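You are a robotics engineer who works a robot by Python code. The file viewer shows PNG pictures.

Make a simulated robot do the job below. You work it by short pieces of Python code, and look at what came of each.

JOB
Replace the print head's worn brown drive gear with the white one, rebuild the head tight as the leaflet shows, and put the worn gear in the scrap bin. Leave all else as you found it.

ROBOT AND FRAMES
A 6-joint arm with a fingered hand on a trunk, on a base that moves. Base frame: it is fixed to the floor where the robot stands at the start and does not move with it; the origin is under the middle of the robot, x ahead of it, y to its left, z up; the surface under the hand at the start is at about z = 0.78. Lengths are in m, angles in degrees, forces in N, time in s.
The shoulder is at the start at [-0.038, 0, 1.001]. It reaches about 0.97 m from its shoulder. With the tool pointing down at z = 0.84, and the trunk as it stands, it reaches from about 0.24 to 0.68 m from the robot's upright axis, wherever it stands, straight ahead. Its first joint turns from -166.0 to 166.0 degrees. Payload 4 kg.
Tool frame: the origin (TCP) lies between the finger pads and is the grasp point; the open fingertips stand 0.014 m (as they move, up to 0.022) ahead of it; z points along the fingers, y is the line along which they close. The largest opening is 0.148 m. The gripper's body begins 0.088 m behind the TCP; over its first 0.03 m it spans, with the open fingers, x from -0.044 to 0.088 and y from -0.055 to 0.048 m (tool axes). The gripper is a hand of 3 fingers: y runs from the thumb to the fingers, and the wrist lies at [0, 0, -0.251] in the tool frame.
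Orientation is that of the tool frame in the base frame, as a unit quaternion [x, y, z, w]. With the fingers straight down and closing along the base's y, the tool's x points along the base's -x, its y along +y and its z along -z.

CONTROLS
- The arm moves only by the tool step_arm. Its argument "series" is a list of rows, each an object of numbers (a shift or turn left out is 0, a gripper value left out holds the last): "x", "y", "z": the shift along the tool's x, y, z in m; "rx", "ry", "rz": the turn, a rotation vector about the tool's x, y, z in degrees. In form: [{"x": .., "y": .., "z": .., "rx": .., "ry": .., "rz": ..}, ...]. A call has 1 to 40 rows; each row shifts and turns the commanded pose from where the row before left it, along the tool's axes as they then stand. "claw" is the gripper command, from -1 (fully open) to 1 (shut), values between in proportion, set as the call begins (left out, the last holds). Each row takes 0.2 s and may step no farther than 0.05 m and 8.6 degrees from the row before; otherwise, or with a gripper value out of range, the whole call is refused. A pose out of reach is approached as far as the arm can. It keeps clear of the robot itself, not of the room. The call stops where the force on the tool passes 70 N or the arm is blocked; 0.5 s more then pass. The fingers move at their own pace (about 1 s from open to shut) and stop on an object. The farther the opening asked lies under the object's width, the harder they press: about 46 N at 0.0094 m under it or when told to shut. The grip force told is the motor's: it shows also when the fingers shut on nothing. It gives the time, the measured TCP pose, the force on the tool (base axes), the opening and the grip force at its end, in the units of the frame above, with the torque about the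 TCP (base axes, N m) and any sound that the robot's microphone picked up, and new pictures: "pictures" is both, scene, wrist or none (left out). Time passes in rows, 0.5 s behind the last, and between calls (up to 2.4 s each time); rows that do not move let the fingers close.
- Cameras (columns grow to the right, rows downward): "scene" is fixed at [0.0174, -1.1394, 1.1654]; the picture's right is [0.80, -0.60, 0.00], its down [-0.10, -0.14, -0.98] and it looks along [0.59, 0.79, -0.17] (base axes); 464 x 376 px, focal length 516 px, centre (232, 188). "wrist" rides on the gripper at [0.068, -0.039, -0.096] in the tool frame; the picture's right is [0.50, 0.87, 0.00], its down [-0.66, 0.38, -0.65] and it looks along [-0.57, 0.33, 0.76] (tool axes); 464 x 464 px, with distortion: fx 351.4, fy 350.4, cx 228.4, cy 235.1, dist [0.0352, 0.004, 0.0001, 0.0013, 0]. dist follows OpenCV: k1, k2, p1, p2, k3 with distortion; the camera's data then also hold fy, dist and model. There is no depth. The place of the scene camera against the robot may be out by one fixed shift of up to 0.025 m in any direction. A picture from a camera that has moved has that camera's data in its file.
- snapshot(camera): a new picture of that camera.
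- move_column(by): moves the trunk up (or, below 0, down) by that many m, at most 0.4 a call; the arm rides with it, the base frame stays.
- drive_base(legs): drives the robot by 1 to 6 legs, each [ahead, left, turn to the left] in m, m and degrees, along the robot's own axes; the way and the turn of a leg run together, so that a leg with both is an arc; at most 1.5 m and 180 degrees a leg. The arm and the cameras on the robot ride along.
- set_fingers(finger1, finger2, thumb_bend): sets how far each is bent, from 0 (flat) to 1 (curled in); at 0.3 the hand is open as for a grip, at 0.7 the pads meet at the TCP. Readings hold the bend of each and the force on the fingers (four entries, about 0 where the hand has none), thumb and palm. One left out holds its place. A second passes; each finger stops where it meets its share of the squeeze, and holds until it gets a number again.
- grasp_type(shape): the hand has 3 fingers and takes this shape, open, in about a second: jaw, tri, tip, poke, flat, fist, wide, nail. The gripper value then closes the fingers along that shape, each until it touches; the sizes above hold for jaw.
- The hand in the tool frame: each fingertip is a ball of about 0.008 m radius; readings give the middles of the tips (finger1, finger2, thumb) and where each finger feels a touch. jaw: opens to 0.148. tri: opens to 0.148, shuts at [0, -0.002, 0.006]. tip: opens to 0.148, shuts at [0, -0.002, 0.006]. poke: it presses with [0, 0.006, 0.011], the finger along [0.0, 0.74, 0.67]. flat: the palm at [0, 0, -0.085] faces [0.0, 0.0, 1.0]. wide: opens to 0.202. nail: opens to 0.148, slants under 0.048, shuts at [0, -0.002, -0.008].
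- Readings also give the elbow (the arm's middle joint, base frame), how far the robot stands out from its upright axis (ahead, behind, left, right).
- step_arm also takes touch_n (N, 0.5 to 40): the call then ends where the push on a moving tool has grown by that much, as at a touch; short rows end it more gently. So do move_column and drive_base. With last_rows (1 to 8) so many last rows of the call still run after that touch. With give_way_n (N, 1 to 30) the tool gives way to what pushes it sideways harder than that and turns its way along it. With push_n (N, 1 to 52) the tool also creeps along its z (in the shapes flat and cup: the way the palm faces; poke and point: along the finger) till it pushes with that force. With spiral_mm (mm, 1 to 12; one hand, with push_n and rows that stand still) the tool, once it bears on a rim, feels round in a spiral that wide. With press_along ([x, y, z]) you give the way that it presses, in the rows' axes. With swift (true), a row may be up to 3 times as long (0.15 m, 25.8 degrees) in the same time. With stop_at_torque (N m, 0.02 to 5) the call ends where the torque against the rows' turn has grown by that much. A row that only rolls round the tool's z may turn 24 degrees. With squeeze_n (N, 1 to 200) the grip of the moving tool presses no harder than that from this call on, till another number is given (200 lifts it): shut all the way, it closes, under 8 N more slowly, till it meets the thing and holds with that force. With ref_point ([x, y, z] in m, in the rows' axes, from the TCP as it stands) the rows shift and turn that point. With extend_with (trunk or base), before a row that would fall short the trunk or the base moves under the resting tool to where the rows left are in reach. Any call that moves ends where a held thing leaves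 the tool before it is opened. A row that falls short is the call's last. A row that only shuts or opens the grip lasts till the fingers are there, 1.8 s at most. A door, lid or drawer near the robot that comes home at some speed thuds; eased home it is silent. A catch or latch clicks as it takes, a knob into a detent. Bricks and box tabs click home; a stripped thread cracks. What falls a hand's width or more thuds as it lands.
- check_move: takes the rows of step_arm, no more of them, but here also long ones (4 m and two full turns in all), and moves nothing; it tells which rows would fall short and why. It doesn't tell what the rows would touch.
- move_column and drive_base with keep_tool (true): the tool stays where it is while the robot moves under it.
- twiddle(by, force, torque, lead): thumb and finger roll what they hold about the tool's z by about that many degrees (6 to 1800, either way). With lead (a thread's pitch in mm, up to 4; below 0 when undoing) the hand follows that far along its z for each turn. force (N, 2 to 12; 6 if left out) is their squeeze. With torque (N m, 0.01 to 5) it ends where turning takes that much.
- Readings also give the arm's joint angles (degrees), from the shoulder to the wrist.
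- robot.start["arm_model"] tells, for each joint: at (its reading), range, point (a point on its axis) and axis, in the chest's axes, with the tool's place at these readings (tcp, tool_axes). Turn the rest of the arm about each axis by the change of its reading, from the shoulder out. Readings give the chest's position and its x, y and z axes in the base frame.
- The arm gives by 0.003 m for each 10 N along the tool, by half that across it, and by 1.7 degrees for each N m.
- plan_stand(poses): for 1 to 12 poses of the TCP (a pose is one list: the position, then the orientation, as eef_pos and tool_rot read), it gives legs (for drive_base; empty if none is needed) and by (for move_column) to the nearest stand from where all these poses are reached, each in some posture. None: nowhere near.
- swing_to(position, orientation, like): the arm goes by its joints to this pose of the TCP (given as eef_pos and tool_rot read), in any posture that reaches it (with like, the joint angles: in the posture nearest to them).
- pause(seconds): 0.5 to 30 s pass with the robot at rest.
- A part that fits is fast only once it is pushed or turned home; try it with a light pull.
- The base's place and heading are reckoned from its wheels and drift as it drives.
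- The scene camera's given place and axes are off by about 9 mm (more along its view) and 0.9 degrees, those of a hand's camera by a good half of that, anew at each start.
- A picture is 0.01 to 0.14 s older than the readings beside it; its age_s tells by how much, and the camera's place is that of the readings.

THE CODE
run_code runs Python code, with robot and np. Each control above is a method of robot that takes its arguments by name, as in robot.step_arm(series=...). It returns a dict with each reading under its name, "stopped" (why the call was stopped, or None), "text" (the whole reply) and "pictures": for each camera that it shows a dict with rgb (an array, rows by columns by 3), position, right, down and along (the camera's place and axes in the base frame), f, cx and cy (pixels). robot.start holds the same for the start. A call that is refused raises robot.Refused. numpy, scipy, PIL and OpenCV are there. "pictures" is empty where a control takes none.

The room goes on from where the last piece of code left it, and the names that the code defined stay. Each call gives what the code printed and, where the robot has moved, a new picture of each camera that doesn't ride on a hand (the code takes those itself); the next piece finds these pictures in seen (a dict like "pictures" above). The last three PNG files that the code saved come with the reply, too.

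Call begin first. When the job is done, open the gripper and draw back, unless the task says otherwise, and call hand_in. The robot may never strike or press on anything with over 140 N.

Request:
begin()

```text
The code runs in /workdir/runs/start0.
time: 0.0
eef_pos: [0.4208, -0.0384, 1.0016]
tool_rot: [0.0, 1.0, 0.0, 0.0]
ft_force: [-0.7, -0.3, -0.1]
wrist_torque: [0.01, 0.02, 0.0]
opening: 0.1477
grasp_force: 0.0
shape: jaw
bend: [0.3, 0.3, 0.3]
finger forces: [0.0, 0.0, 0.0, 0.1, 0.1, 0.0]
fingertips: [[0.0714, 0.0411, 0.0057], [-0.0712, 0.0402, 0.006], [-0.0004, -0.0819, 0.0059]]
joint angles: [5.4, 2.8, 0.0, 99.4, 1.2, 66.6, -95.8]
elbow: [0.0867, -0.0079, 1.3546]
trunk travel left (down, up): [-0.15, 0.167]
robot x, y, heading: [0.0003, -0.0007, 0.2]
stands out: [0.503, 0.316, 0.354, 0.26]
chest position: [-0.0678, 0.0004, 1.0063]
chest axes: [[0.9806, 0.0, -0.196], [0.0, 1.0, 0.0], [0.196, 0.0, 0.9806]]
at 0 s; pictures: scene
```

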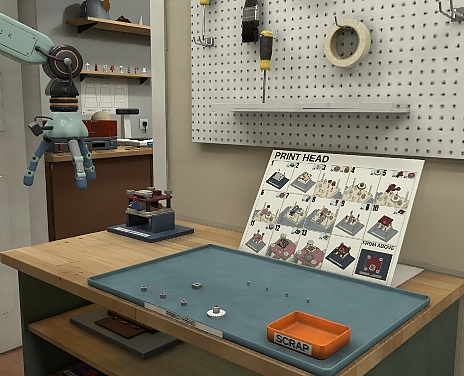

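```python
import numpy as np, json
from PIL import Image
print({k:(v if k!='pictures' else list(v)) for k,v in robot.start.items() if k!='text'})
r=robot.snapshot(camera='wrist')
p=r['pictures']['wrist']
print({k:v for k,v in p.items() if k!='rgb'})
Image.fromarray(p['rgb']).resize((928,928),Image.LANCZOS).save('w.png')
s=robot.snapshot(camera='scene')['pictures']['scene']
print({k:v for k,v in s.items() if k!='rgb'})
Image.fromarray(s['rgb']).resize((464*3,376*3),Image.LANCZOS).save('s.png')
```

```text
{'stopped': None, 'time': 0.0, 'eef_pos': [0.4208, -0.0384, 1.0016], 'tool_rot': [0.0, 1.0, 0.0, 0.0], 'ft_force': [-0.7, -0.3, -0.1], 'wrist_torque': [0.01, 0.02, 0.0], 'opening': 0.1477, 'grasp_force': 0.0, 'shape': 'jaw', 'bend': [0.3, 0.3, 0.3], 'finger forces': [0.0, 0.0, 0.0, 0.1, 0.1, 0.0], 'fingertips': [[0.0714, 0.0411, 0.0057], [-0.0712, 0.0402, 0.006], [-0.0004, -0.0819, 0.0059]], 'joint angles': [5.4, 2.8, 0.0, 99.4, 1.2, 66.6, -95.8], 'elbow': [0.0867, -0.0079, 1.3546], 'trunk travel left (down, up)': [-0.15, 0.167], 'robot x, y, heading': [0.0003, -0.0007, 0.2], 'stands out': [0.503, 0.316, 0.354, 0.26], 'chest position': [-0.0678, 0.0004, 1.0063], 'chest axes': [[0.9806, 0.0, -0.196], [0.0, 1.0, 0.0], [0.196, 0.0, 0.9806]], 'pictures': ['scene', 'wrist'], 'arm_model': {'at': [5.45, 2.77, 0.0, 99.36, 1.16, 66.6, -95.8], 'range': [[-164.0, 164.0], [-84.0, 118.0], [0.0, 0.0], [2.0, 147.0], [-164.0, 164.0], [-115.0, 115.0], [-172.0, 172.0]], 'point': [[0.03, 0.0, -0.1675], [0.03, 0.0, 0.0], [0.0354, -0.0005, 0.1122], [0.0858, -0.0053, 0.3721], [0.2014, -0.0164, 0.386], [0.4301, -0.0382, 0.3366], [0.4439, -0.0382, 0.268]], 'axis': [[0.0, 0.0, -1.0], [0.095, 0.9955, 0.0], [0.0, 0.0, 0.0], [0.095, 0.9955, 0.0], [0.9732, -0.0928, -0.2102], [0.0992, 0.9949, 0.0198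], [0.1963, 0.0, -0.9805]], 'slides': [False, False, False, False, False, False, False], 'tcp': [0.4793, -0.0382, 0.0908], 'tool_axes': [[-0.9805, 0.0, -0.1963], [0.0, 1.0, 0.0], [0.1963, 0.0, -0.9805]]}}
{'position': array([ 0.352 , -0.0758,  1.0965]), 'right': array([-4.995e-01,  8.663e-01, -2.000e-04]), 'down': array([0.6554, 0.3781, 0.6539]), 'along': array([ 0.5665,  0.3264, -0.7566]), 'f': 351.4, 'cx': 228.4, 'cy': 235.1, 'fy': 350.4, 'dist': array([0.0352, 0.004 , 0.0001, 0.0013, 0.    ]), 'model': 'radial', 'age_s': 0.111}
{'position': array([ 0.0174, -1.1394,  1.1654]), 'right': array([ 0.8032, -0.5957,  0.    ]), 'down': array([-0.103 , -0.1389, -0.9849]), 'along': array([ 0.5867,  0.7911, -0.173 ]), 'f': 516.5, 'cx': 232.0, 'cy': 188.0, 'age_s': 0.135}
at 0 s; pictures: w.png, s.png
```

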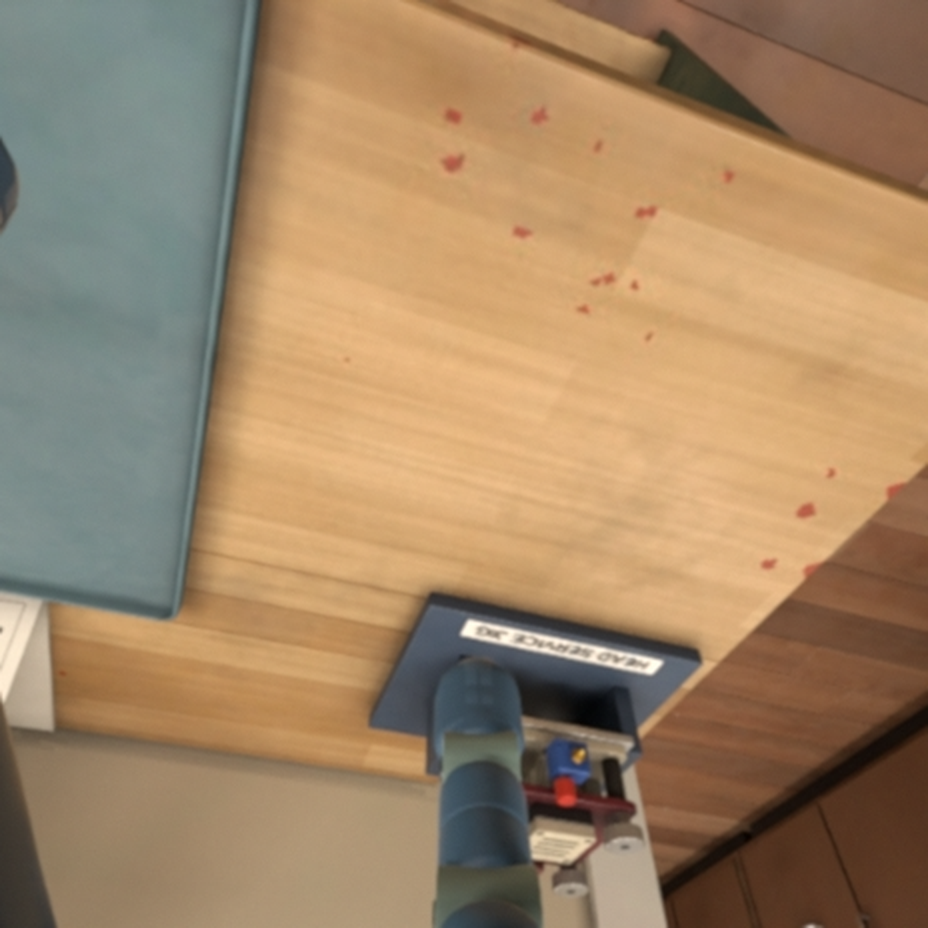

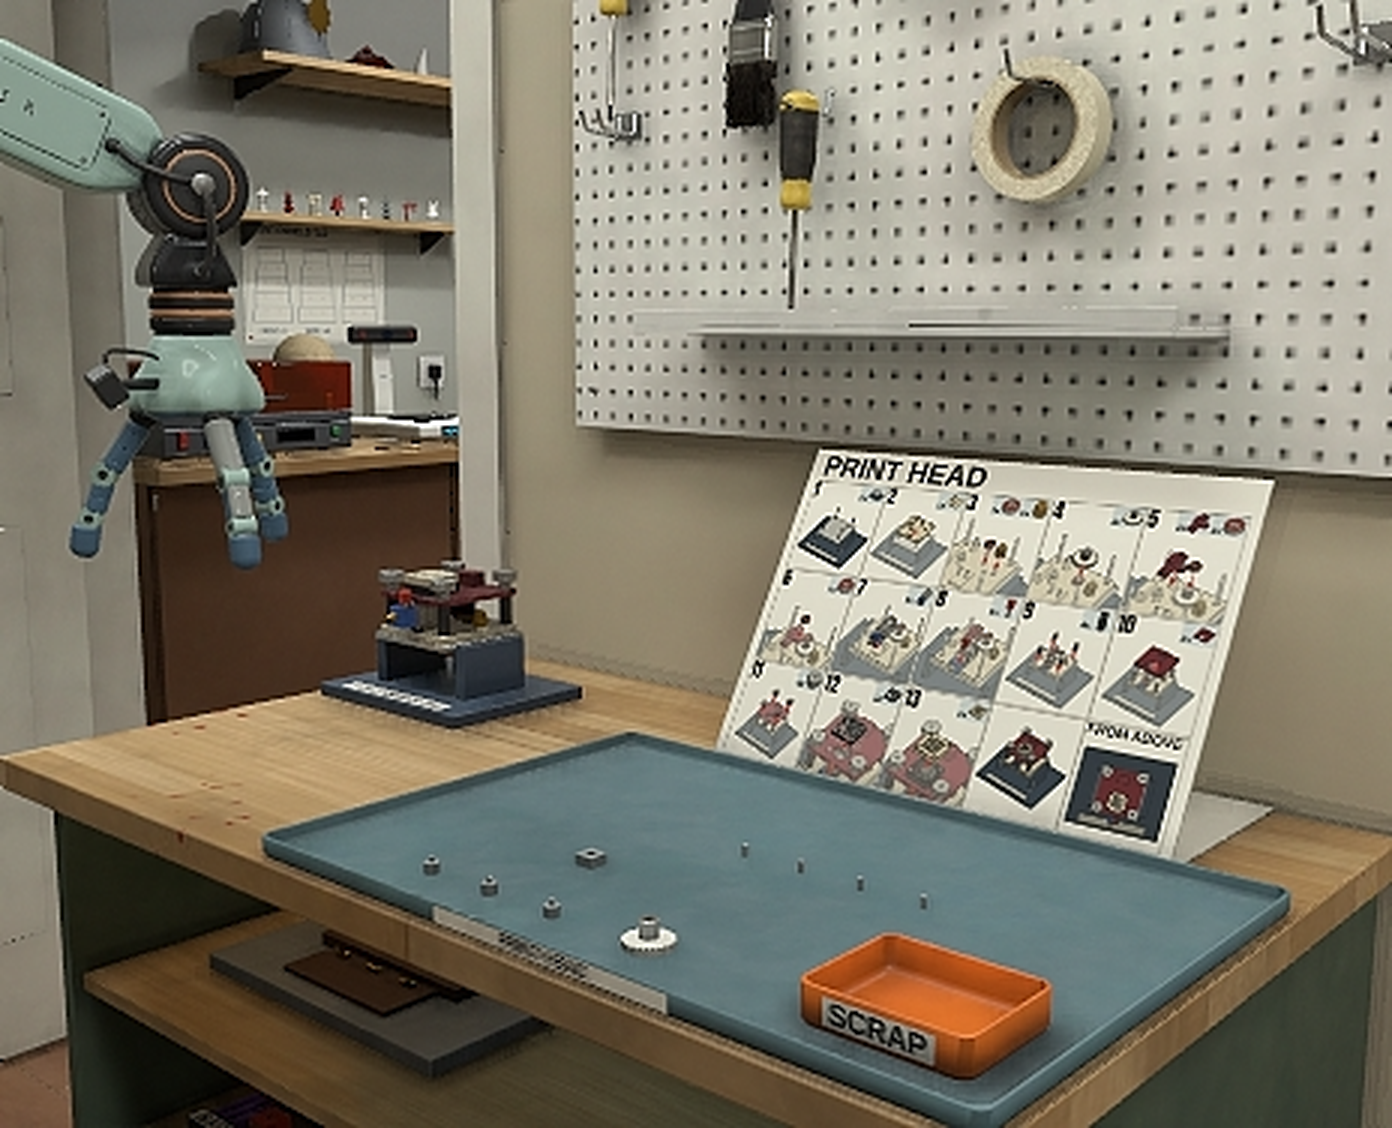

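```python
import cv2
from scipy.spatial.transform import Rotation as Rot
np.set_printoptions(precision=4,suppress=True,linewidth=150)
def ray(p,u,v):
    if 'dist' in p:
        K=np.array([[p['f'],0,p['cx']],[0,p['fy'],p['cy']],[0,0,1]])
        x,y=cv2.undistortPoints(np.array([[[u,v]]],float),K,np.array(p['dist']))[0,0]
    else:
        x=(u-p['cx'])/p['f']; y=(v-p['cy'])/p['f']
    d=x*np.array(p['right'])+y*np.array(p['down'])+np.array(p['along'])
    return np.array(p['position']),d/np.linalg.norm(d)
def onz(p,u,v,z):
    o,d=ray(p,u,v); return o+d*(z-o[2])/d[2]
def proj(p,X):
    X=np.atleast_2d(X)-np.array(p['position'])
    c=np.stack([X@p['right'],X@p['down'],X@p['along']],1)
    x=c[:,0]/c[:,2]; y=c[:,1]/c[:,2]
    if 'dist' in p:
        k1,k2,p1,p2,k3=p['dist']; r2=x*x+y*y; f=1+k1*r2+k2*r2**2
        x,y=x*f+2*p1*x*y+p2*(r2+2*x*x), y*f+p1*(r2+2*y*y)+2*p2*x*y
    return np.stack([p['cx']+p['f']*x,p['cy']+p.get('fy',p['f'])*y],1)
def tri(obs):
    A=np.zeros((3,3));b=np.zeros(3)
    for p,u,v in obs:
        o,d=ray(p,u,v);M=np.eye(3)-np.outer(d,d);A+=M;b+=M@o
    X=np.linalg.solve(A,b)
    return X,[np.round(proj(p,X)[0]-[u,v],1) for p,u,v in obs]
S0=s;W0=p
for n,(u,v) in dict(jigFL=(322,688),jigFR=(450,718),jigBR=(582,688),gear=(650,940),n1=(431,868),n2=(489,888),n3=(551,910),sq=(590,860),p1=(745,855),p4=(923,906),bin=(925,1010),leafL=(718,750),leafR=(1175,860),trayFL=(265,845),trayBL=(632,740),trayBR=(1290,905),trayFR=(985,1120),tabFL=(0,765)).items():
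    print(n,onz(s,u/3,v/3,0.785))
for n,(u,v) in dict(a=(432,595),b=(700,652),c=(372,722),tray=(175,615)).items(): print(n,onz(p,u/2,v/2,0.788))
```

```text
jigFL [0.5984 0.2561 0.785 ]
jigFR [0.6478 0.0849 0.785 ]
jigBR [0.802  0.1051 0.785 ]
gear [ 0.514  -0.4238  0.785 ]
n1 [ 0.4631 -0.2402  0.785 ]
n2 [ 0.477  -0.2945  0.785 ]
n3 [ 0.4904 -0.3496  0.785 ]
sq [ 0.5568 -0.2911  0.785 ]
p1 [ 0.6473 -0.3465  0.785 ]
p4 [ 0.6816 -0.4834  0.785 ]
bin [ 0.5805 -0.5868  0.785 ]
leafL [ 0.7825 -0.1389  0.785 ]
leafR [ 0.8762 -0.528   0.785 ]
trayFL [ 0.3902 -0.1315  0.785 ]
trayBL [ 0.7409 -0.0712  0.785 ]
trayBR [ 0.8684 -0.62    0.785 ]
trayFR [ 0.5229 -0.684   0.785 ]
tabFL [0.2862 0.1768 0.785 ]
a [0.6896 0.0991 0.788 ]
b [0.6476 0.3023 0.788 ]
c [0.86   0.1351 0.788 ]
tray [ 0.7983 -0.0467  0.788 ]
at 0 s; pictures: none, as the robot has not moved
```

```python
print(tri([(s,450/3,716/3),(p,432/2,597/2)]))
print(tri([(s,322/3,686/3),(p,700/2,652/2)]))
print(tri([(s,582/3,686/3),(p,372/2,722/2)]))
print(tri([(s,632/3,735/3),(p,175/2,615/2)]))
print(robot.check_move(series=[dict(x=0,y=-0.3,z=0)])['text'])
```

```text
(array([0.6637, 0.0933, 0.7937]), [array([ 3.6, -4. ]), array([ 5.4, -9.9])])
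(array([0.6315, 0.3013, 0.7826]), [array([ 4.3, -3.2]), array([ 6.2, -8.9])])
(array([0.8231, 0.1245, 0.7931]), [array([ 2.5, -4.3]), array([ 3.7, -9.3])])
(array([ 0.7668, -0.0468,  0.7922]), [array([ 2.9, -4.7]), array([  5.5, -10.2])])
every row is in reach
fingertips at the last pose, as now bent (base frame): [[0.35, -0.297, 0.996], [0.492, -0.297, 0.996], [0.421, -0.42, 0.996]]
at 0 s; pictures: scene
```

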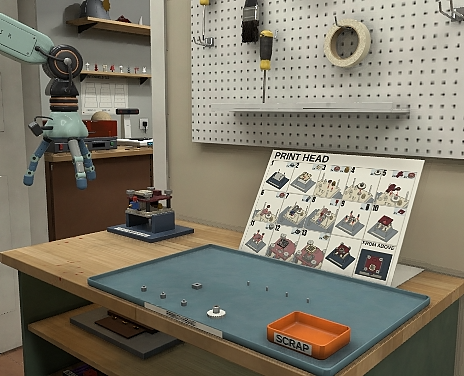

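```python
import pickle,os
ST={'r':robot.start}
SHOTS={}
def upd(r):
    if 'eef_pos' in r: ST['r']=r
    return r
def pos(): return np.array(ST['r']['eef_pos'])
def rot(): return Rot.from_quat(ST['r']['tool_rot'])
def brief(r=None):
    r=r or ST['r']
    print('t',r['time'],'stop',r['stopped'],'pos',r['eef_pos'],'F',r['ft_force'],'T',r['wrist_torque'],'open',r['opening'],'gf',r['grasp_force'],'ff',r['finger forces'], {k:v for k,v in r.items() if 'sound' in k or 'heard' in k})
def rows_to(P,R=None,step=0.04,ang=8.0,P0=None,R0=None):
    P0=pos() if P0 is None else P0; R0=rot() if R0 is None else R0
    R=R0 if R is None else R
    P=np.array(P,float)
    rv=(R0.inv()*R).as_rotvec()
    n=int(max(1,np.ceil(np.linalg.norm(P-P0)/step),np.ceil(np.degrees(np.linalg.norm(rv))/ang)))
    rows=[];Rc=R0
    for i in range(n):
        d=Rc.inv().apply((P-P0)/n); a=np.degrees(rv/n)
        rows.append(dict(x=float(d[0]),y=float(d[1]),z=float(d[2]),rx=float(a[0]),ry=float(a[1]),rz=float(a[2])))
        Rc=Rc*Rot.from_rotvec(rv/n)
    return rows
def goto(P,R=None,step=0.04,ang=8.0,quiet=False,**kw):
    rows=rows_to(P,R,step,ang)
    for i in range(0,len(rows),40):
        r=upd(robot.step_arm(series=rows[i:i+40],**kw))
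        if r['stopped']: break
    if not quiet or r['stopped']: brief(r)
    return r
def chk(P,R=None):
    print(robot.check_move(series=rows_to(P,R,step=0.1,ang=20))['text'])
RD=Rot.from_quat([0,1,0,0])
def Rz(yaw): return Rot.from_euler('z',yaw,degrees=True)*RD
CAMT=np.array([0.068,-0.039,-0.096])
def shot(name,save=True,scale=2,flip=True):
    r=robot.snapshot(camera='wrist'); p=r['pictures']['wrist']; p=dict(p)
    p['tcp']=pos(); p['quat']=np.array(ST['r']['tool_rot']); p['base']=ST['r']['robot x, y, heading']
    SHOTS[name]=p
    if save:
        im=Image.fromarray(p['rgb']).resize((464*scale,464*scale),Image.LANCZOS)
        if flip: im=im.rotate(180)
        im.save(name+'.png')
    return p
# leaflet plane
L0=onz(s,718/3,750/3,0.785);L1=onz(s,1175/3,860/3,0.785)
print(L0,L1)
R1=Rot.from_euler('z',12,degrees=True)*Rot.from_euler('y',-12,degrees=True)*Rz(-30)
print(R1.apply([-0.57,0.33,0.76]))
chk([0.62,-0.36,0.98],R1)
```

```text
[ 0.7825 -0.1389  0.785 ] [ 0.8762 -0.528   0.785 ]
[ 0.7846  0.1676 -0.6065]
would fall short: row 4 (row 4: the arm is stretched; short by 0.03 m and 2.0 degrees; the last pose is in reach with the trunk moved by 0.1 m; with extend_with the robot looks for a place from which the rows are in reach)
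fingertips at the last pose, as now bent (base frame): [[0.567, -0.298, 0.966], [0.7, -0.343, 0.991], [0.597, -0.437, 0.966]]
at 0 s; pictures: scene
```

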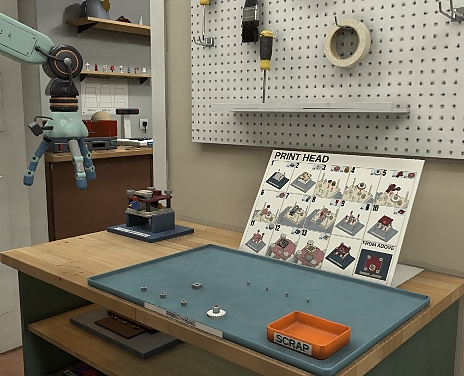

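```python
q=lambda yaw:list(Rz(yaw).as_quat())
poses=[[0.73,0.21,0.85]+q(12),[0.73,0.21,0.97]+q(12),[0.5,-0.42,0.79]+q(12),[0.68,-0.48,0.79]+q(12),[0.68,-0.48,0.95]+q(12),[0.58,-0.58,0.85]+q(12)]
print(robot.plan_stand(poses=poses)['text'])
print(robot.plan_stand(poses=poses[:5])['text'])
r=goto([0.55,-0.33,0.98],R1)
p=shot('leaf0')
print(r['text'])
```

```text
legs: [[0.15, -0.075, 0.0], [0.0, 0.0, 90.0]]
by: 0.1
legs: [[0.15, -0.075, 0.0], [0.0, 0.0, 60.0]]
by: 0.1
t 2.1 stop None pos [0.5484, -0.3314, 0.9814] F [-0.3, 0.2, 0.0] T [0.0, 0.03, 0.01] open 0.1477 gf 0.0 ff [0.0, 0.0, 0.1, 0.0, 0.1, 0.0] {}
time: 2.1
eef_pos: [0.5484, -0.3314, 0.9814]
tool_rot: [0.154, 0.983, 0.036, 0.096]
ft_force: [-0.3, 0.2, 0.0]
wrist_torque: [0.0, 0.03, 0.01]
opening: 0.1477
grasp_force: 0.0
shape: jaw
bend: [0.3, 0.3, 0.3]
finger forces: [0.0, 0.0, 0.1, 0.0, 0.1, 0.0]
fingertips: [[0.0714, 0.0411, 0.0057], [-0.0712, 0.0402, 0.006], [-0.0004, -0.0819, 0.0059]]
joint angles: [35.4, 34.9, 0.0, 54.6, 15.7, 73.4, -110.0]
elbow: [0.2134, -0.1419, 1.2419]
joints allow a turn about the tool's z of: [280.0, -60.0]
trunk travel left (down, up): [-0.15, 0.167]
robot x, y, heading: [0.0003, -0.0007, 0.2]
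stands out: [0.64, 0.316, 0.355, 0.42]
chest position: [-0.068, 0.0007, 1.0063]
chest axes: [[0.9806, 0.0, -0.1958], [0.0, 1.0, -0.0003], [0.1958, 0.0003, 0.9806]]
at 2 s; pictures: scene, leaf0.png
```

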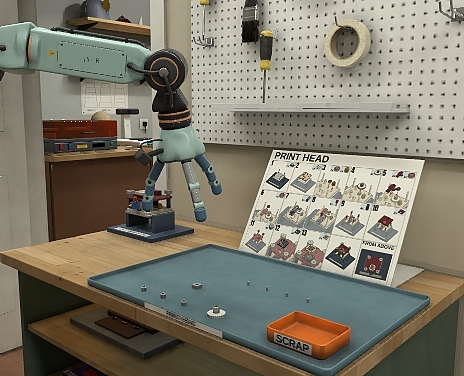

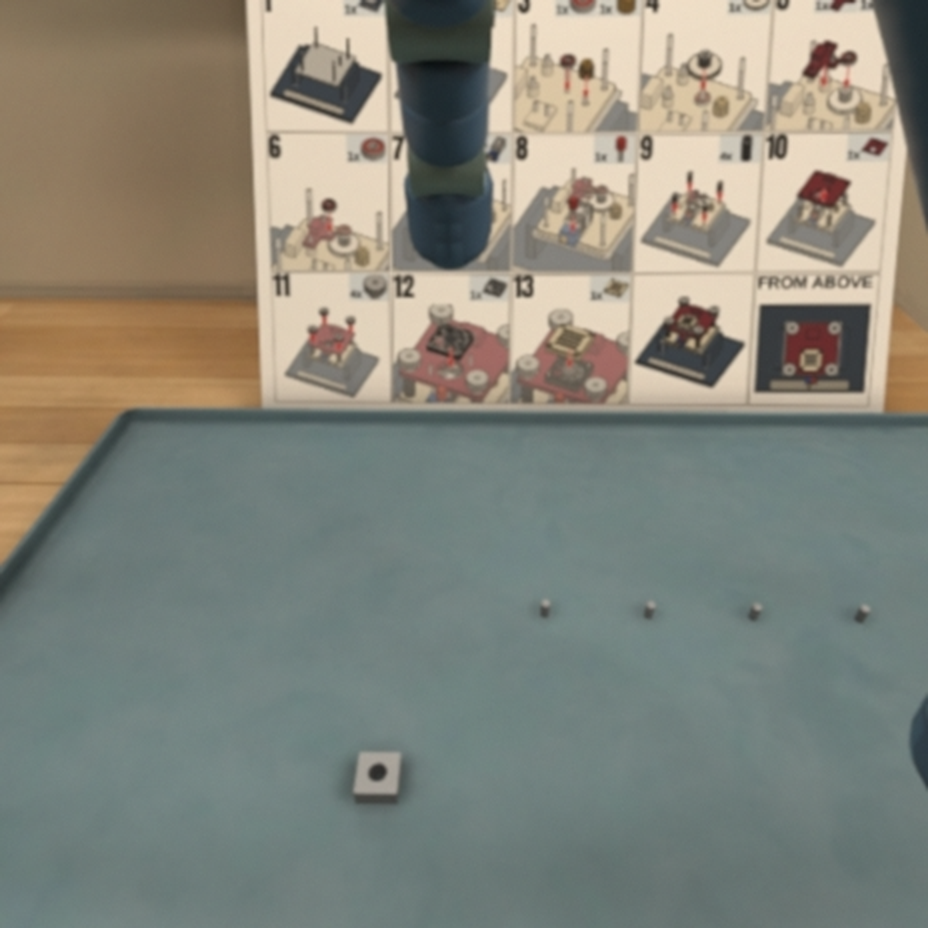

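```python
r=goto([0.50,-0.33,0.98],Rz(-18))
p=shot('tray0')
r=goto([0.45,-0.25,1.0],Rz(-110))
r=goto([0.36,-0.15,1.02],Rz(-210))
p=shot('base0')
print(r['joint angles'],r['stands out'])
```

```text
t 3.0 stop None pos [0.5003, -0.33, 0.979] F [0.9, 0.2, -0.6] T [-0.02, 0.0, -0.04] open 0.1477 gf 0.0 ff [0.0, 0.0, 0.1, 0.1, 0.0, 0.0] {}
t 5.8 stop None pos [0.4511, -0.2491, 1.0001] F [-0.1, -0.2, -0.3] T [0.02, 0.01, -0.03] open 0.1477 gf 0.0 ff [0.0, 0.1, 0.0, 0.0, 0.0, 0.1] {}
t 8.9 stop None pos [0.3612, -0.1493, 1.0199] F [-0.3, 0.5, -0.7] T [0.01, -0.04, -0.03] open 0.1477 gf 0.2 ff [0.1, 0.0, 0.1, 0.0, 0.1, 0.1] {}
[24.1, -2.3, 0.0, 104.0, 5.2, 68.1, 94.3] [0.469, 0.316, 0.354, 0.26]
at 9 s; pictures: scene, tray0.png, base0.png
```

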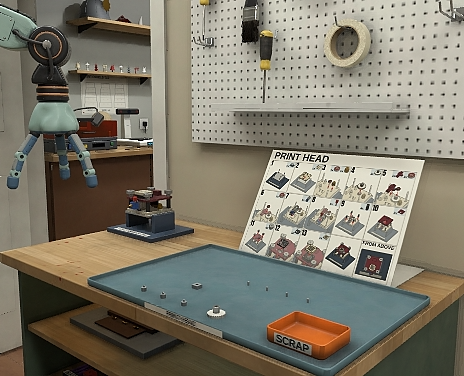

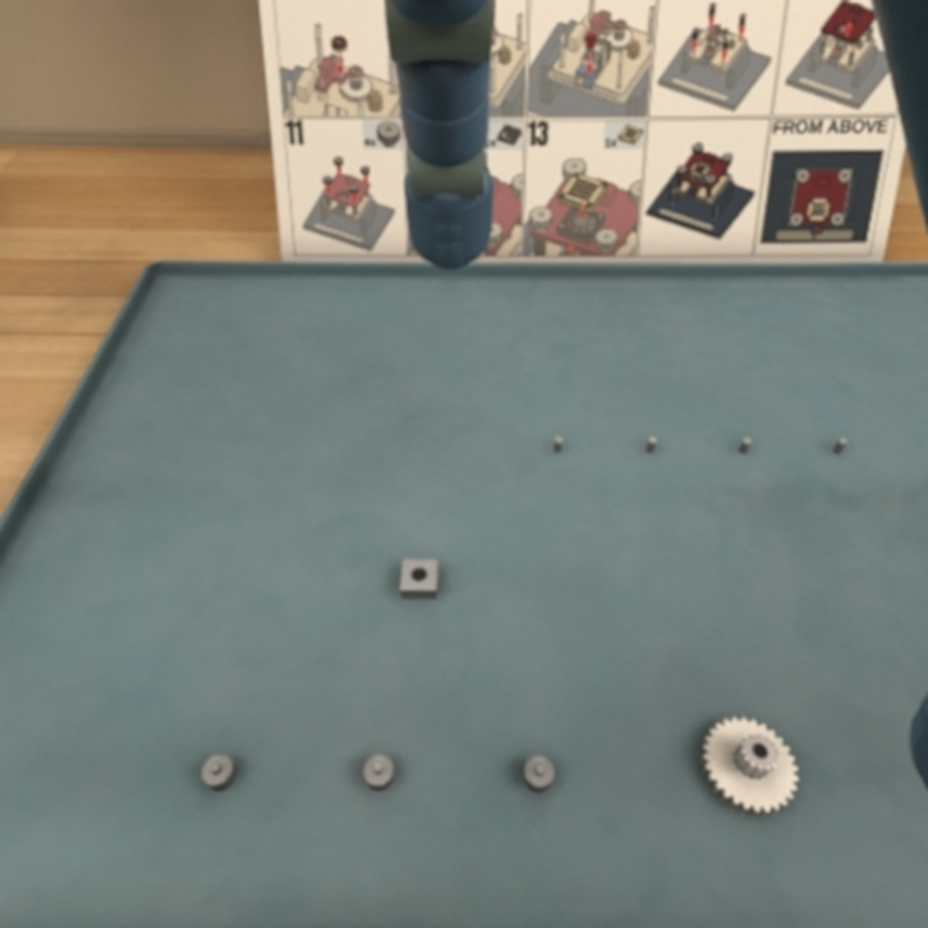

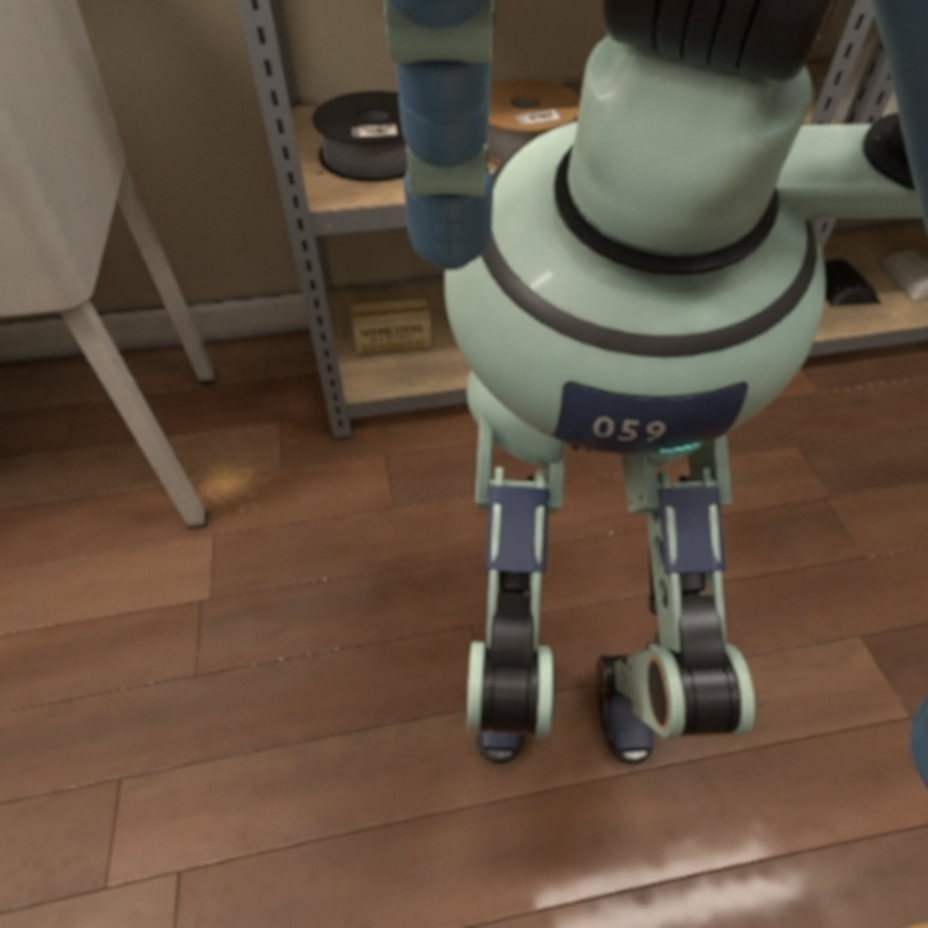

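```python
r=goto([0.30,-0.30,0.95],Rz(-235))
p=shot('base1')
r=goto([0.28,-0.15,0.98],Rz(-120)*Rot.from_rotvec(np.radians(20)*np.array([0.5,0.87,0])*1))
print(rot().apply([-0.57,0.33,0.76]))
p=shot('base2')
print(r['joint angles'],r['stands out'])
```

```text
t 10.6 stop None pos [0.2992, -0.3007, 0.9522] F [0.2, -0.1, 0.6] T [-0.01, -0.05, -0.01] open 0.1477 gf 0.1 ff [0.0, 0.1, 0.0, 0.0, 0.0, 0.0] {}
t 13.9 stop None pos [0.2809, -0.1487, 0.9773] F [0.1, 0.3, 0.0] T [-0.01, -0.01, 0.01] open 0.1477 gf 0.1 ff [0.0, 0.0, 0.0, 0.0, 0.1, 0.1] {}
[-0.0038 -0.3589 -0.9395]
[40.9, -1.6, 0.0, 115.3, 23.1, 73.2, -21.1] [0.363, 0.316, 0.355, 0.3]
at 14 s; pictures: scene, base1.png, base2.png
```

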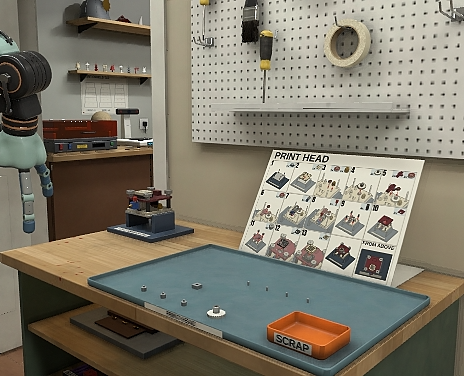

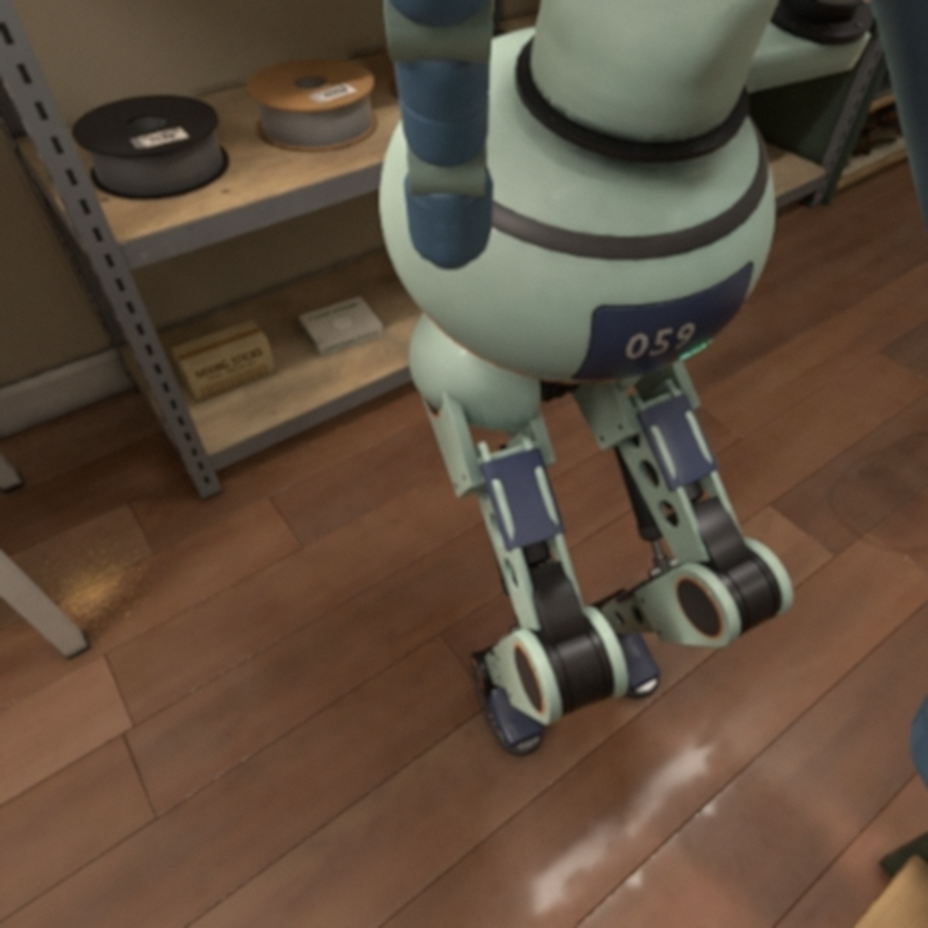

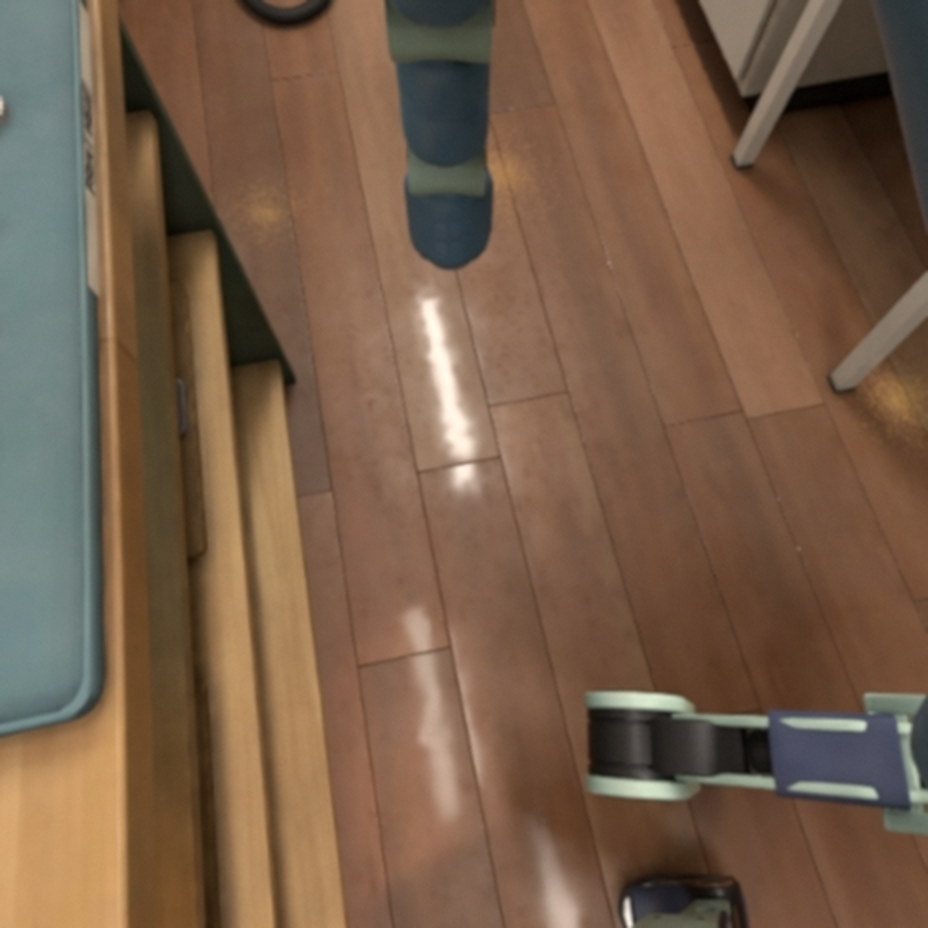

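```python
def F(name,U,V,scale=2):  # coordinates in the flipped, scaled picture -> raw pixel
    return (SHOTS[name],463-((U+0.5)/scale-0.5),463-((V+0.5)/scale-0.5))
print('knee R front outer',tri([F('base0',475,718),F('base1',545,705),F('base2',588,700)]))
print('belly',tri([F('base0',630,432),F('base1',660,343)]))
print('toe',tri([F('base0',500,758),F('base1',520,750),F('base2',622,905)]))
for uv in [(125,900),(122,340),(115,20)]: print('edge',onz(*F('base2',*uv),0.78))
for uv in [(345,920),(280,362)]: print('low',onz(*F('base2',*uv),0.08))
print('foot',onz(*F('base2',296,382),0.0))
for uv in [(275,920),(213,232)]: print('mid',onz(*F('base2',*uv),0.35),onz(*F('base2',*uv),0.3))
for n,uv in dict(n1=(217,770),n2=(378,770),n3=(539,772),sq=(419,575),p1=(558,445),p4=(840,445),gear=(752,765),trBL=(150,265)).items(): print(n,onz(*F('tray0',*uv),0.788))
print(tri([F('tray0',419,575),F('leaf0',378,772)]))
print(tri([F('tray0',762,152),F('leaf0',759,305)]),tri([F('tray0',762,242),F('leaf0',756,391)]),tri([F('tray0',281,118),F('leaf0',268,272)]))
```

```text
knee R front outer (array([ 0.15  , -0.139 ,  0.3328]), [array([-1.7, -2.2]), array([-2. , -0.2]), array([-3. ,  3.8])])
belly (array([ 0.0433, -0.0176,  0.6905]), [array([-0. , -0.3]), array([0.1, 0.3])])
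toe (array([ 0.1815, -0.0953,  0.3926]), [array([-11.3,  13. ]), array([-45.5,  29.1]), array([24. , 82.6])])
edge [ 0.4097 -0.0482  0.78  ]
edge [ 0.455  -0.2904  0.78  ]
edge [ 0.4947 -0.5102  0.78  ]
low [0.4267 0.1118 0.08  ]
low [ 0.5836 -0.656   0.08  ]
foot [ 0.5764 -0.6604  0.    ]
mid [0.4502 0.0524 0.35  ] [0.4615 0.0632 0.3   ]
mid [ 0.6049 -0.6961  0.35  ] [ 0.6267 -0.7355  0.3   ]
n1 [ 0.4928 -0.2318  0.788 ]
n2 [ 0.5049 -0.2928  0.788 ]
n3 [ 0.5168 -0.3541  0.788 ]
sq [ 0.5931 -0.2863  0.788 ]
p1 [ 0.6894 -0.3405  0.788 ]
p4 [ 0.7203 -0.4911  0.788 ]
gear [ 0.5366 -0.4346  0.788 ]
trBL [ 0.8028 -0.0364  0.788 ]
(array([ 0.5863, -0.2884,  0.8   ]), [array([0.3, 0.3]), array([-0.4, -0.4])])
(array([ 0.5403, -0.3692,  1.0226]), [array([-0.5, -1.4]), array([0.8, 1.7])]) (array([ 0.892 , -0.4554,  0.8059]), [array([-0.2,  0.8]), array([ 0.1, -0.8])]) (array([ 0.8359, -0.1425,  0.8859]), [array([-0.1,  0.4]), array([ 0.1, -0.4])])
at 14 s; pictures: none, as the robot has not moved
```

```python
for uv in [(840,388),(742,165),(285,22)]: print('floor',onz(*F('base2',*uv),0.0))
r=goto([0.40,-0.15,1.0],Rz(-18))
r=upd(robot.move_column(by=0.1)); print(r['text'])
```

```text
floor [-0.3603 -0.6525  0.    ]
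floor [-0.2561 -1.1377  0.    ]
floor [ 0.6699 -1.5122  0.    ]
t 16.9 stop None pos [0.399, -0.1523, 1.0017] F [0.6, 0.7, -1.2] T [0.04, -0.01, -0.02] open 0.1477 gf 0.0 ff [0.0, 0.0, 0.0, 0.0, 0.0, 0.1] {}
time: 18.6
eef_pos: [0.3987, -0.1512, 1.1008]
tool_rot: [0.16, 0.987, 0.001, 0.002]
ft_force: [-0.9, 0.4, -0.1]
wrist_torque: [-0.03, -0.01, 0.0]
opening: 0.1477
grasp_force: 0.2
shape: jaw
bend: [0.3, 0.3, 0.3]
finger forces: [0.0, 0.0, 0.0, 0.1, 0.0, 0.0]
fingertips: [[0.0714, 0.0411, 0.0057], [-0.0712, 0.0402, 0.006], [-0.0004, -0.0819, 0.0059]]
joint angles: [21.5, 4.9, 0.0, 100.2, 3.6, 66.5, -94.3]
elbow: [0.0887, -0.0238, 1.4534]
trunk travel left (down, up): [-0.25, 0.067]
robot x, y, heading: [0.0003, -0.0007, 0.2]
stands out: [0.489, 0.293, 0.354, 0.26]
chest position: [-0.0608, 0.0008, 1.1017]
chest axes: [[0.9881, 0.0, -0.1538], [0.0, 1.0, 0.0], [0.1538, 0.0, 0.9881]]
at 19 s; pictures: scene
```

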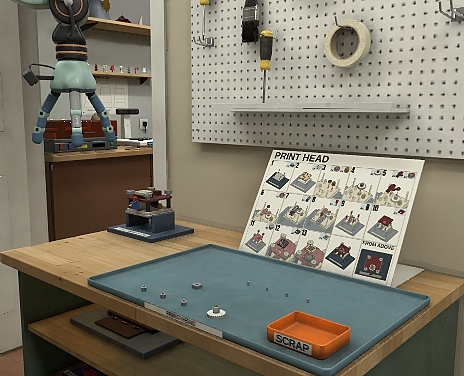

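```python
r=upd(robot.drive_base(legs=[[0,0,11.1],[0.05,-0.36,0],[0.12,0,0]],touch_n=10)); print(r['text'])
```

```text
time: 30.7
eef_pos: [0.6561, -0.3864, 1.1002]
tool_rot: [0.06, 0.998, 0.0, 0.001]
ft_force: [0.4, -0.1, -0.1]
wrist_torque: [-0.03, 0.01, 0.02]
opening: 0.1477
grasp_force: 0.1
shape: jaw
bend: [0.3, 0.3, 0.3]
finger forces: [0.0, 0.0, 0.1, 0.1, 0.0, 0.0]
fingertips: [[0.0714, 0.0411, 0.0057], [-0.0712, 0.0402, 0.006], [-0.0004, -0.0819, 0.0059]]
joint angles: [21.4, 4.9, 0.0, 100.2, 3.6, 66.5, -94.3]
elbow: [0.3298, -0.3248, 1.4523]
trunk travel left (down, up): [-0.25, 0.067]
robot x, y, heading: [0.2342, -0.3226, 11.7]
stands out: [0.49, 0.293, 0.354, 0.26]
chest position: [0.1754, -0.3297, 1.1026]
chest axes: [[0.9679, 0.1982, -0.1548], [-0.2007, 0.9797, 0.0], [0.1516, 0.0311, 0.988]]
at 31 s; pictures: scene
```

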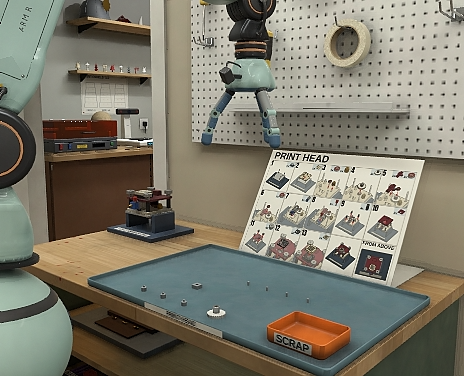

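```python
TH=11.3
A=np.array([np.cos(np.radians(TH)),np.sin(np.radians(TH)),0]);B=np.array([-A[1],A[0],0]);Z=np.array([0,0,1.])
def ab(a,b,z): return a*A+b*B+z*Z
def toab(X): return np.array([X@A,X@B,X[2]])
def Rlook(az,down):  # camera azimuth and angle below the horizon
    return Rot.from_euler('z',az,degrees=True)*Rot.from_euler('y',down-49.2,degrees=True)*Rz(-30)
def camgo(C,R,**kw): return goto(np.array(C)-R.apply(CAMT),R,**kw)
R2=Rlook(TH,30)
camgo(ab(0.55,-0.40,1.07),R2); shot('leaf1')
camgo(ab(0.55,-0.56,1.07),R2); shot('leaf2')
```

```text
t 32.1 stop None pos [0.7211, -0.2623, 1.0064] F [0.6, -0.3, 0.1] T [0.03, -0.02, 0.01] open 0.1477 gf 0.1 ff [0.0, 0.0, 0.0, 0.0, 0.1, 0.0] {}
t 33.6 stop None pos [0.7537, -0.421, 1.0048] F [0.2, 0.3, 0.6] T [0.02, 0.02, 0.01] open 0.1477 gf 0.0 ff [0.0, 0.0, 0.1, 0.1, 0.1, 0.1] {}
at 34 s; pictures: scene, leaf1.png, leaf2.png
```

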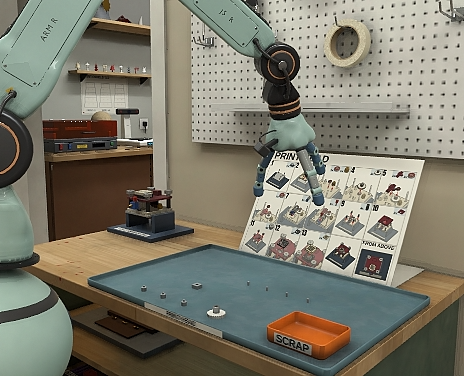

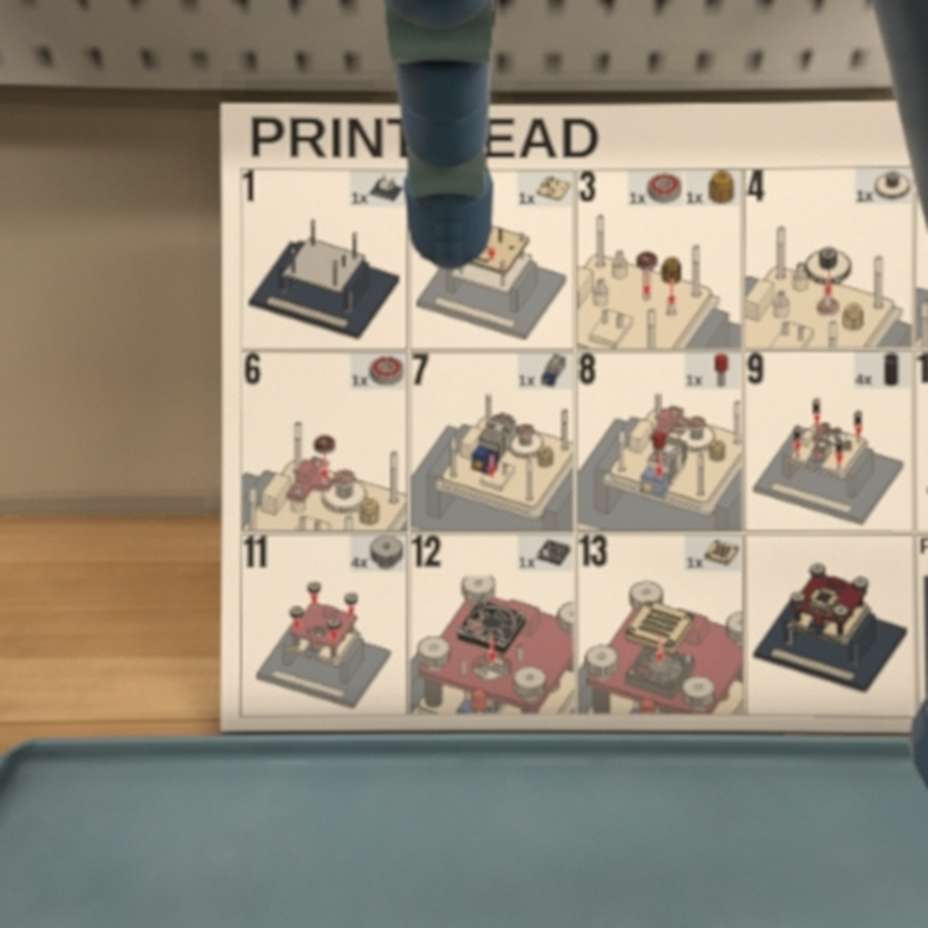

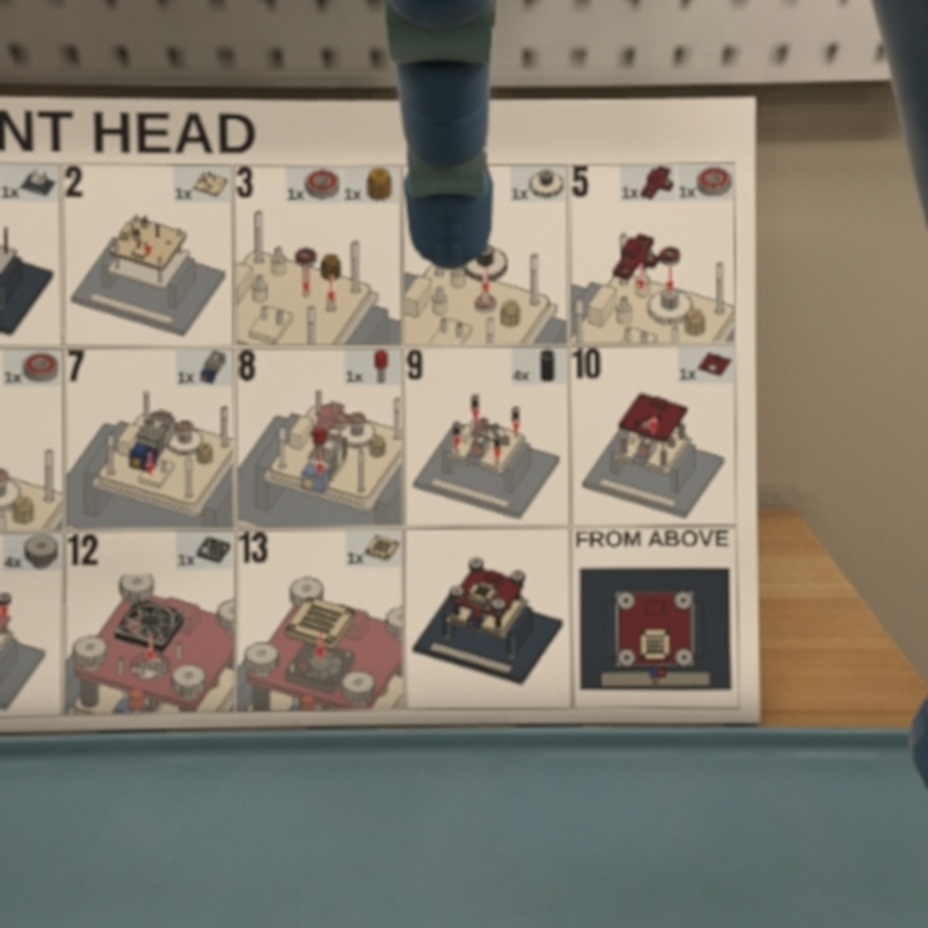

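```python
P_a=tri([F('leaf1',409,350),F('leaf2',63,347)]);P_b=tri([F('leaf1',744,350),F('leaf2',402,346)]);P_c=tri([F('leaf1',745,714),F('leaf2',404,710)]);P_d=tri([F('leaf1',743,169),F('leaf2',401,164)]);P_e=tri([F('leaf1',409,715),F('leaf2',64,713)])
for x in (P_a,P_b,P_c,P_d,P_e): print(toab(x[0]),x[1])
ex=(P_b[0]-P_a[0])/2; ey=(P_c[0]-P_d[0])/3; LO=P_d[0]-3*ex
ln=np.cross(ey,ex); ln/=np.linalg.norm(ln); print(ex,ey,toab(ln))
```

```text
[ 0.87   -0.3689  0.9467] [array([-0. , -0.1]), array([0. , 0.1])]
[ 0.8683 -0.5295  0.9476] [array([-0. ,  0.3]), array([ 0. , -0.3])]
[ 0.7822 -0.5299  0.7959] [array([0. , 0.2]), array([ 0. , -0.1])]
[ 0.9139 -0.5293  1.0221] [array([-0.1,  0.4]), array([-0. , -0.5])]
[ 0.7825 -0.3693  0.7951] [array([-0.1,  1.2]), array([ 0.3, -1.2])]
[ 0.0149 -0.0789  0.0005] [-0.043  -0.0088 -0.0754] [-0.8641  0.0119  0.5031]
at 34 s; pictures: none, as the robot has not moved
```

```python
def panel(i,j): return LO+(j+0.5)*ex+(i+0.5)*ey
def rectify(p,O,eu,ev,W,H):
    uu,vv=np.meshgrid((np.arange(W)+.5)/W,(np.arange(H)+.5)/H)
    X=O+uu.reshape(-1,1)*eu+vv.reshape(-1,1)*ev
    uv=proj(p,X).astype(np.float32).reshape(H,W,2)
    return cv2.remap(p['rgb'],uv[...,0],uv[...,1],cv2.INTER_CUBIC)
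def sharp(im,s=3,k=1.2):
    f=im.astype(np.float32); return np.clip(f+k*(f-cv2.GaussianBlur(f,(0,0),s)),0,255).astype(np.uint8)
R3=Rlook(TH,14)
tips=np.array([[0.0714,0.0411,0.0057],[-0.0712,0.0402,0.006],[0,-0.082,0.006]])
def panelshot(i,j,dist=0.195):
    C=panel(i,j)+ln*dist
    T=C-R3.apply(CAMT)
    cl=[(T+R3.apply(t)-LO)@ln-0.008 for t in tips]
    assert min(cl)>0.02,cl
    goto(T,R3,quiet=True,touch_n=6)
    p=shot(f'pan{i}{j}',save=False)
    return sharp(rectify(p,LO+(j-0.05)*ex+(i-0.05)*ey,1.1*ex,1.1*ey,640,690),5,1.2)
C=panel(0,2)+ln*0.195;T=C-R3.apply(CAMT)
print([(T+R3.apply(t)-LO)@ln-0.008 for t in tips],toab(T),toab(T+R3.apply([0,0,-0.25])))
chk(T,R3)
```

```text
[np.float64(0.07993418632771757), np.float64(0.02760418833764907), np.float64(0.07785425330636964)] [ 0.8433 -0.4872  1.049 ] [ 0.6992 -0.4872  1.2533]
every row is in reach
fingertips at the last pose, as now bent (base frame): [[0.878, -0.249, 1.02], [0.99, -0.299, 1.091], [0.906, -0.388, 1.02]]
at 34 s; pictures: scene
```

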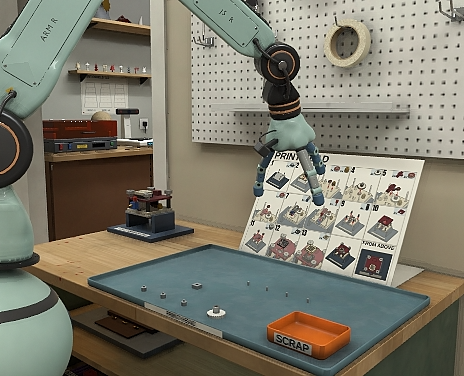

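```python
PAN={}
for j in range(4,-1,-1):
    PAN[1,j]=panelshot(1,j)
    PAN[0,j]=sharp(rectify(SHOTS[f'pan1{j}'],LO+(j-0.05)*ex+(-0.05)*ey,1.1*ex,1.1*ey,640,690),5,1.2)
for j in range(5):
    PAN[2,j]=panelshot(2,j)
camgo(ab(0.55,-0.40,1.07),R2)
Image.fromarray(np.vstack([np.hstack([PAN[0,0],PAN[0,1]]),np.hstack([PAN[0,2],PAN[0,3]])])).save('a.png')
Image.fromarray(np.vstack([np.hstack([PAN[0,4],PAN[1,0]]),np.hstack([PAN[1,1],PAN[1,2]])])).save('b.png')
Image.fromarray(np.vstack([np.hstack([PAN[1,3],PAN[1,4]]),np.hstack([PAN[2,0],PAN[2,1]])])).save('c.png')
```

```text
t 76.3 stop None pos [0.7371, -0.2936, 0.9906] F [-0.5, -0.6, -0.8] T [0.01, 0.0, -0.03] open 0.1477 gf 0.0 ff [0.1, 0.1, 0.0, 0.0, 0.0, 0.0] {}
at 76 s; pictures: scene, a.png, b.png, c.png
```

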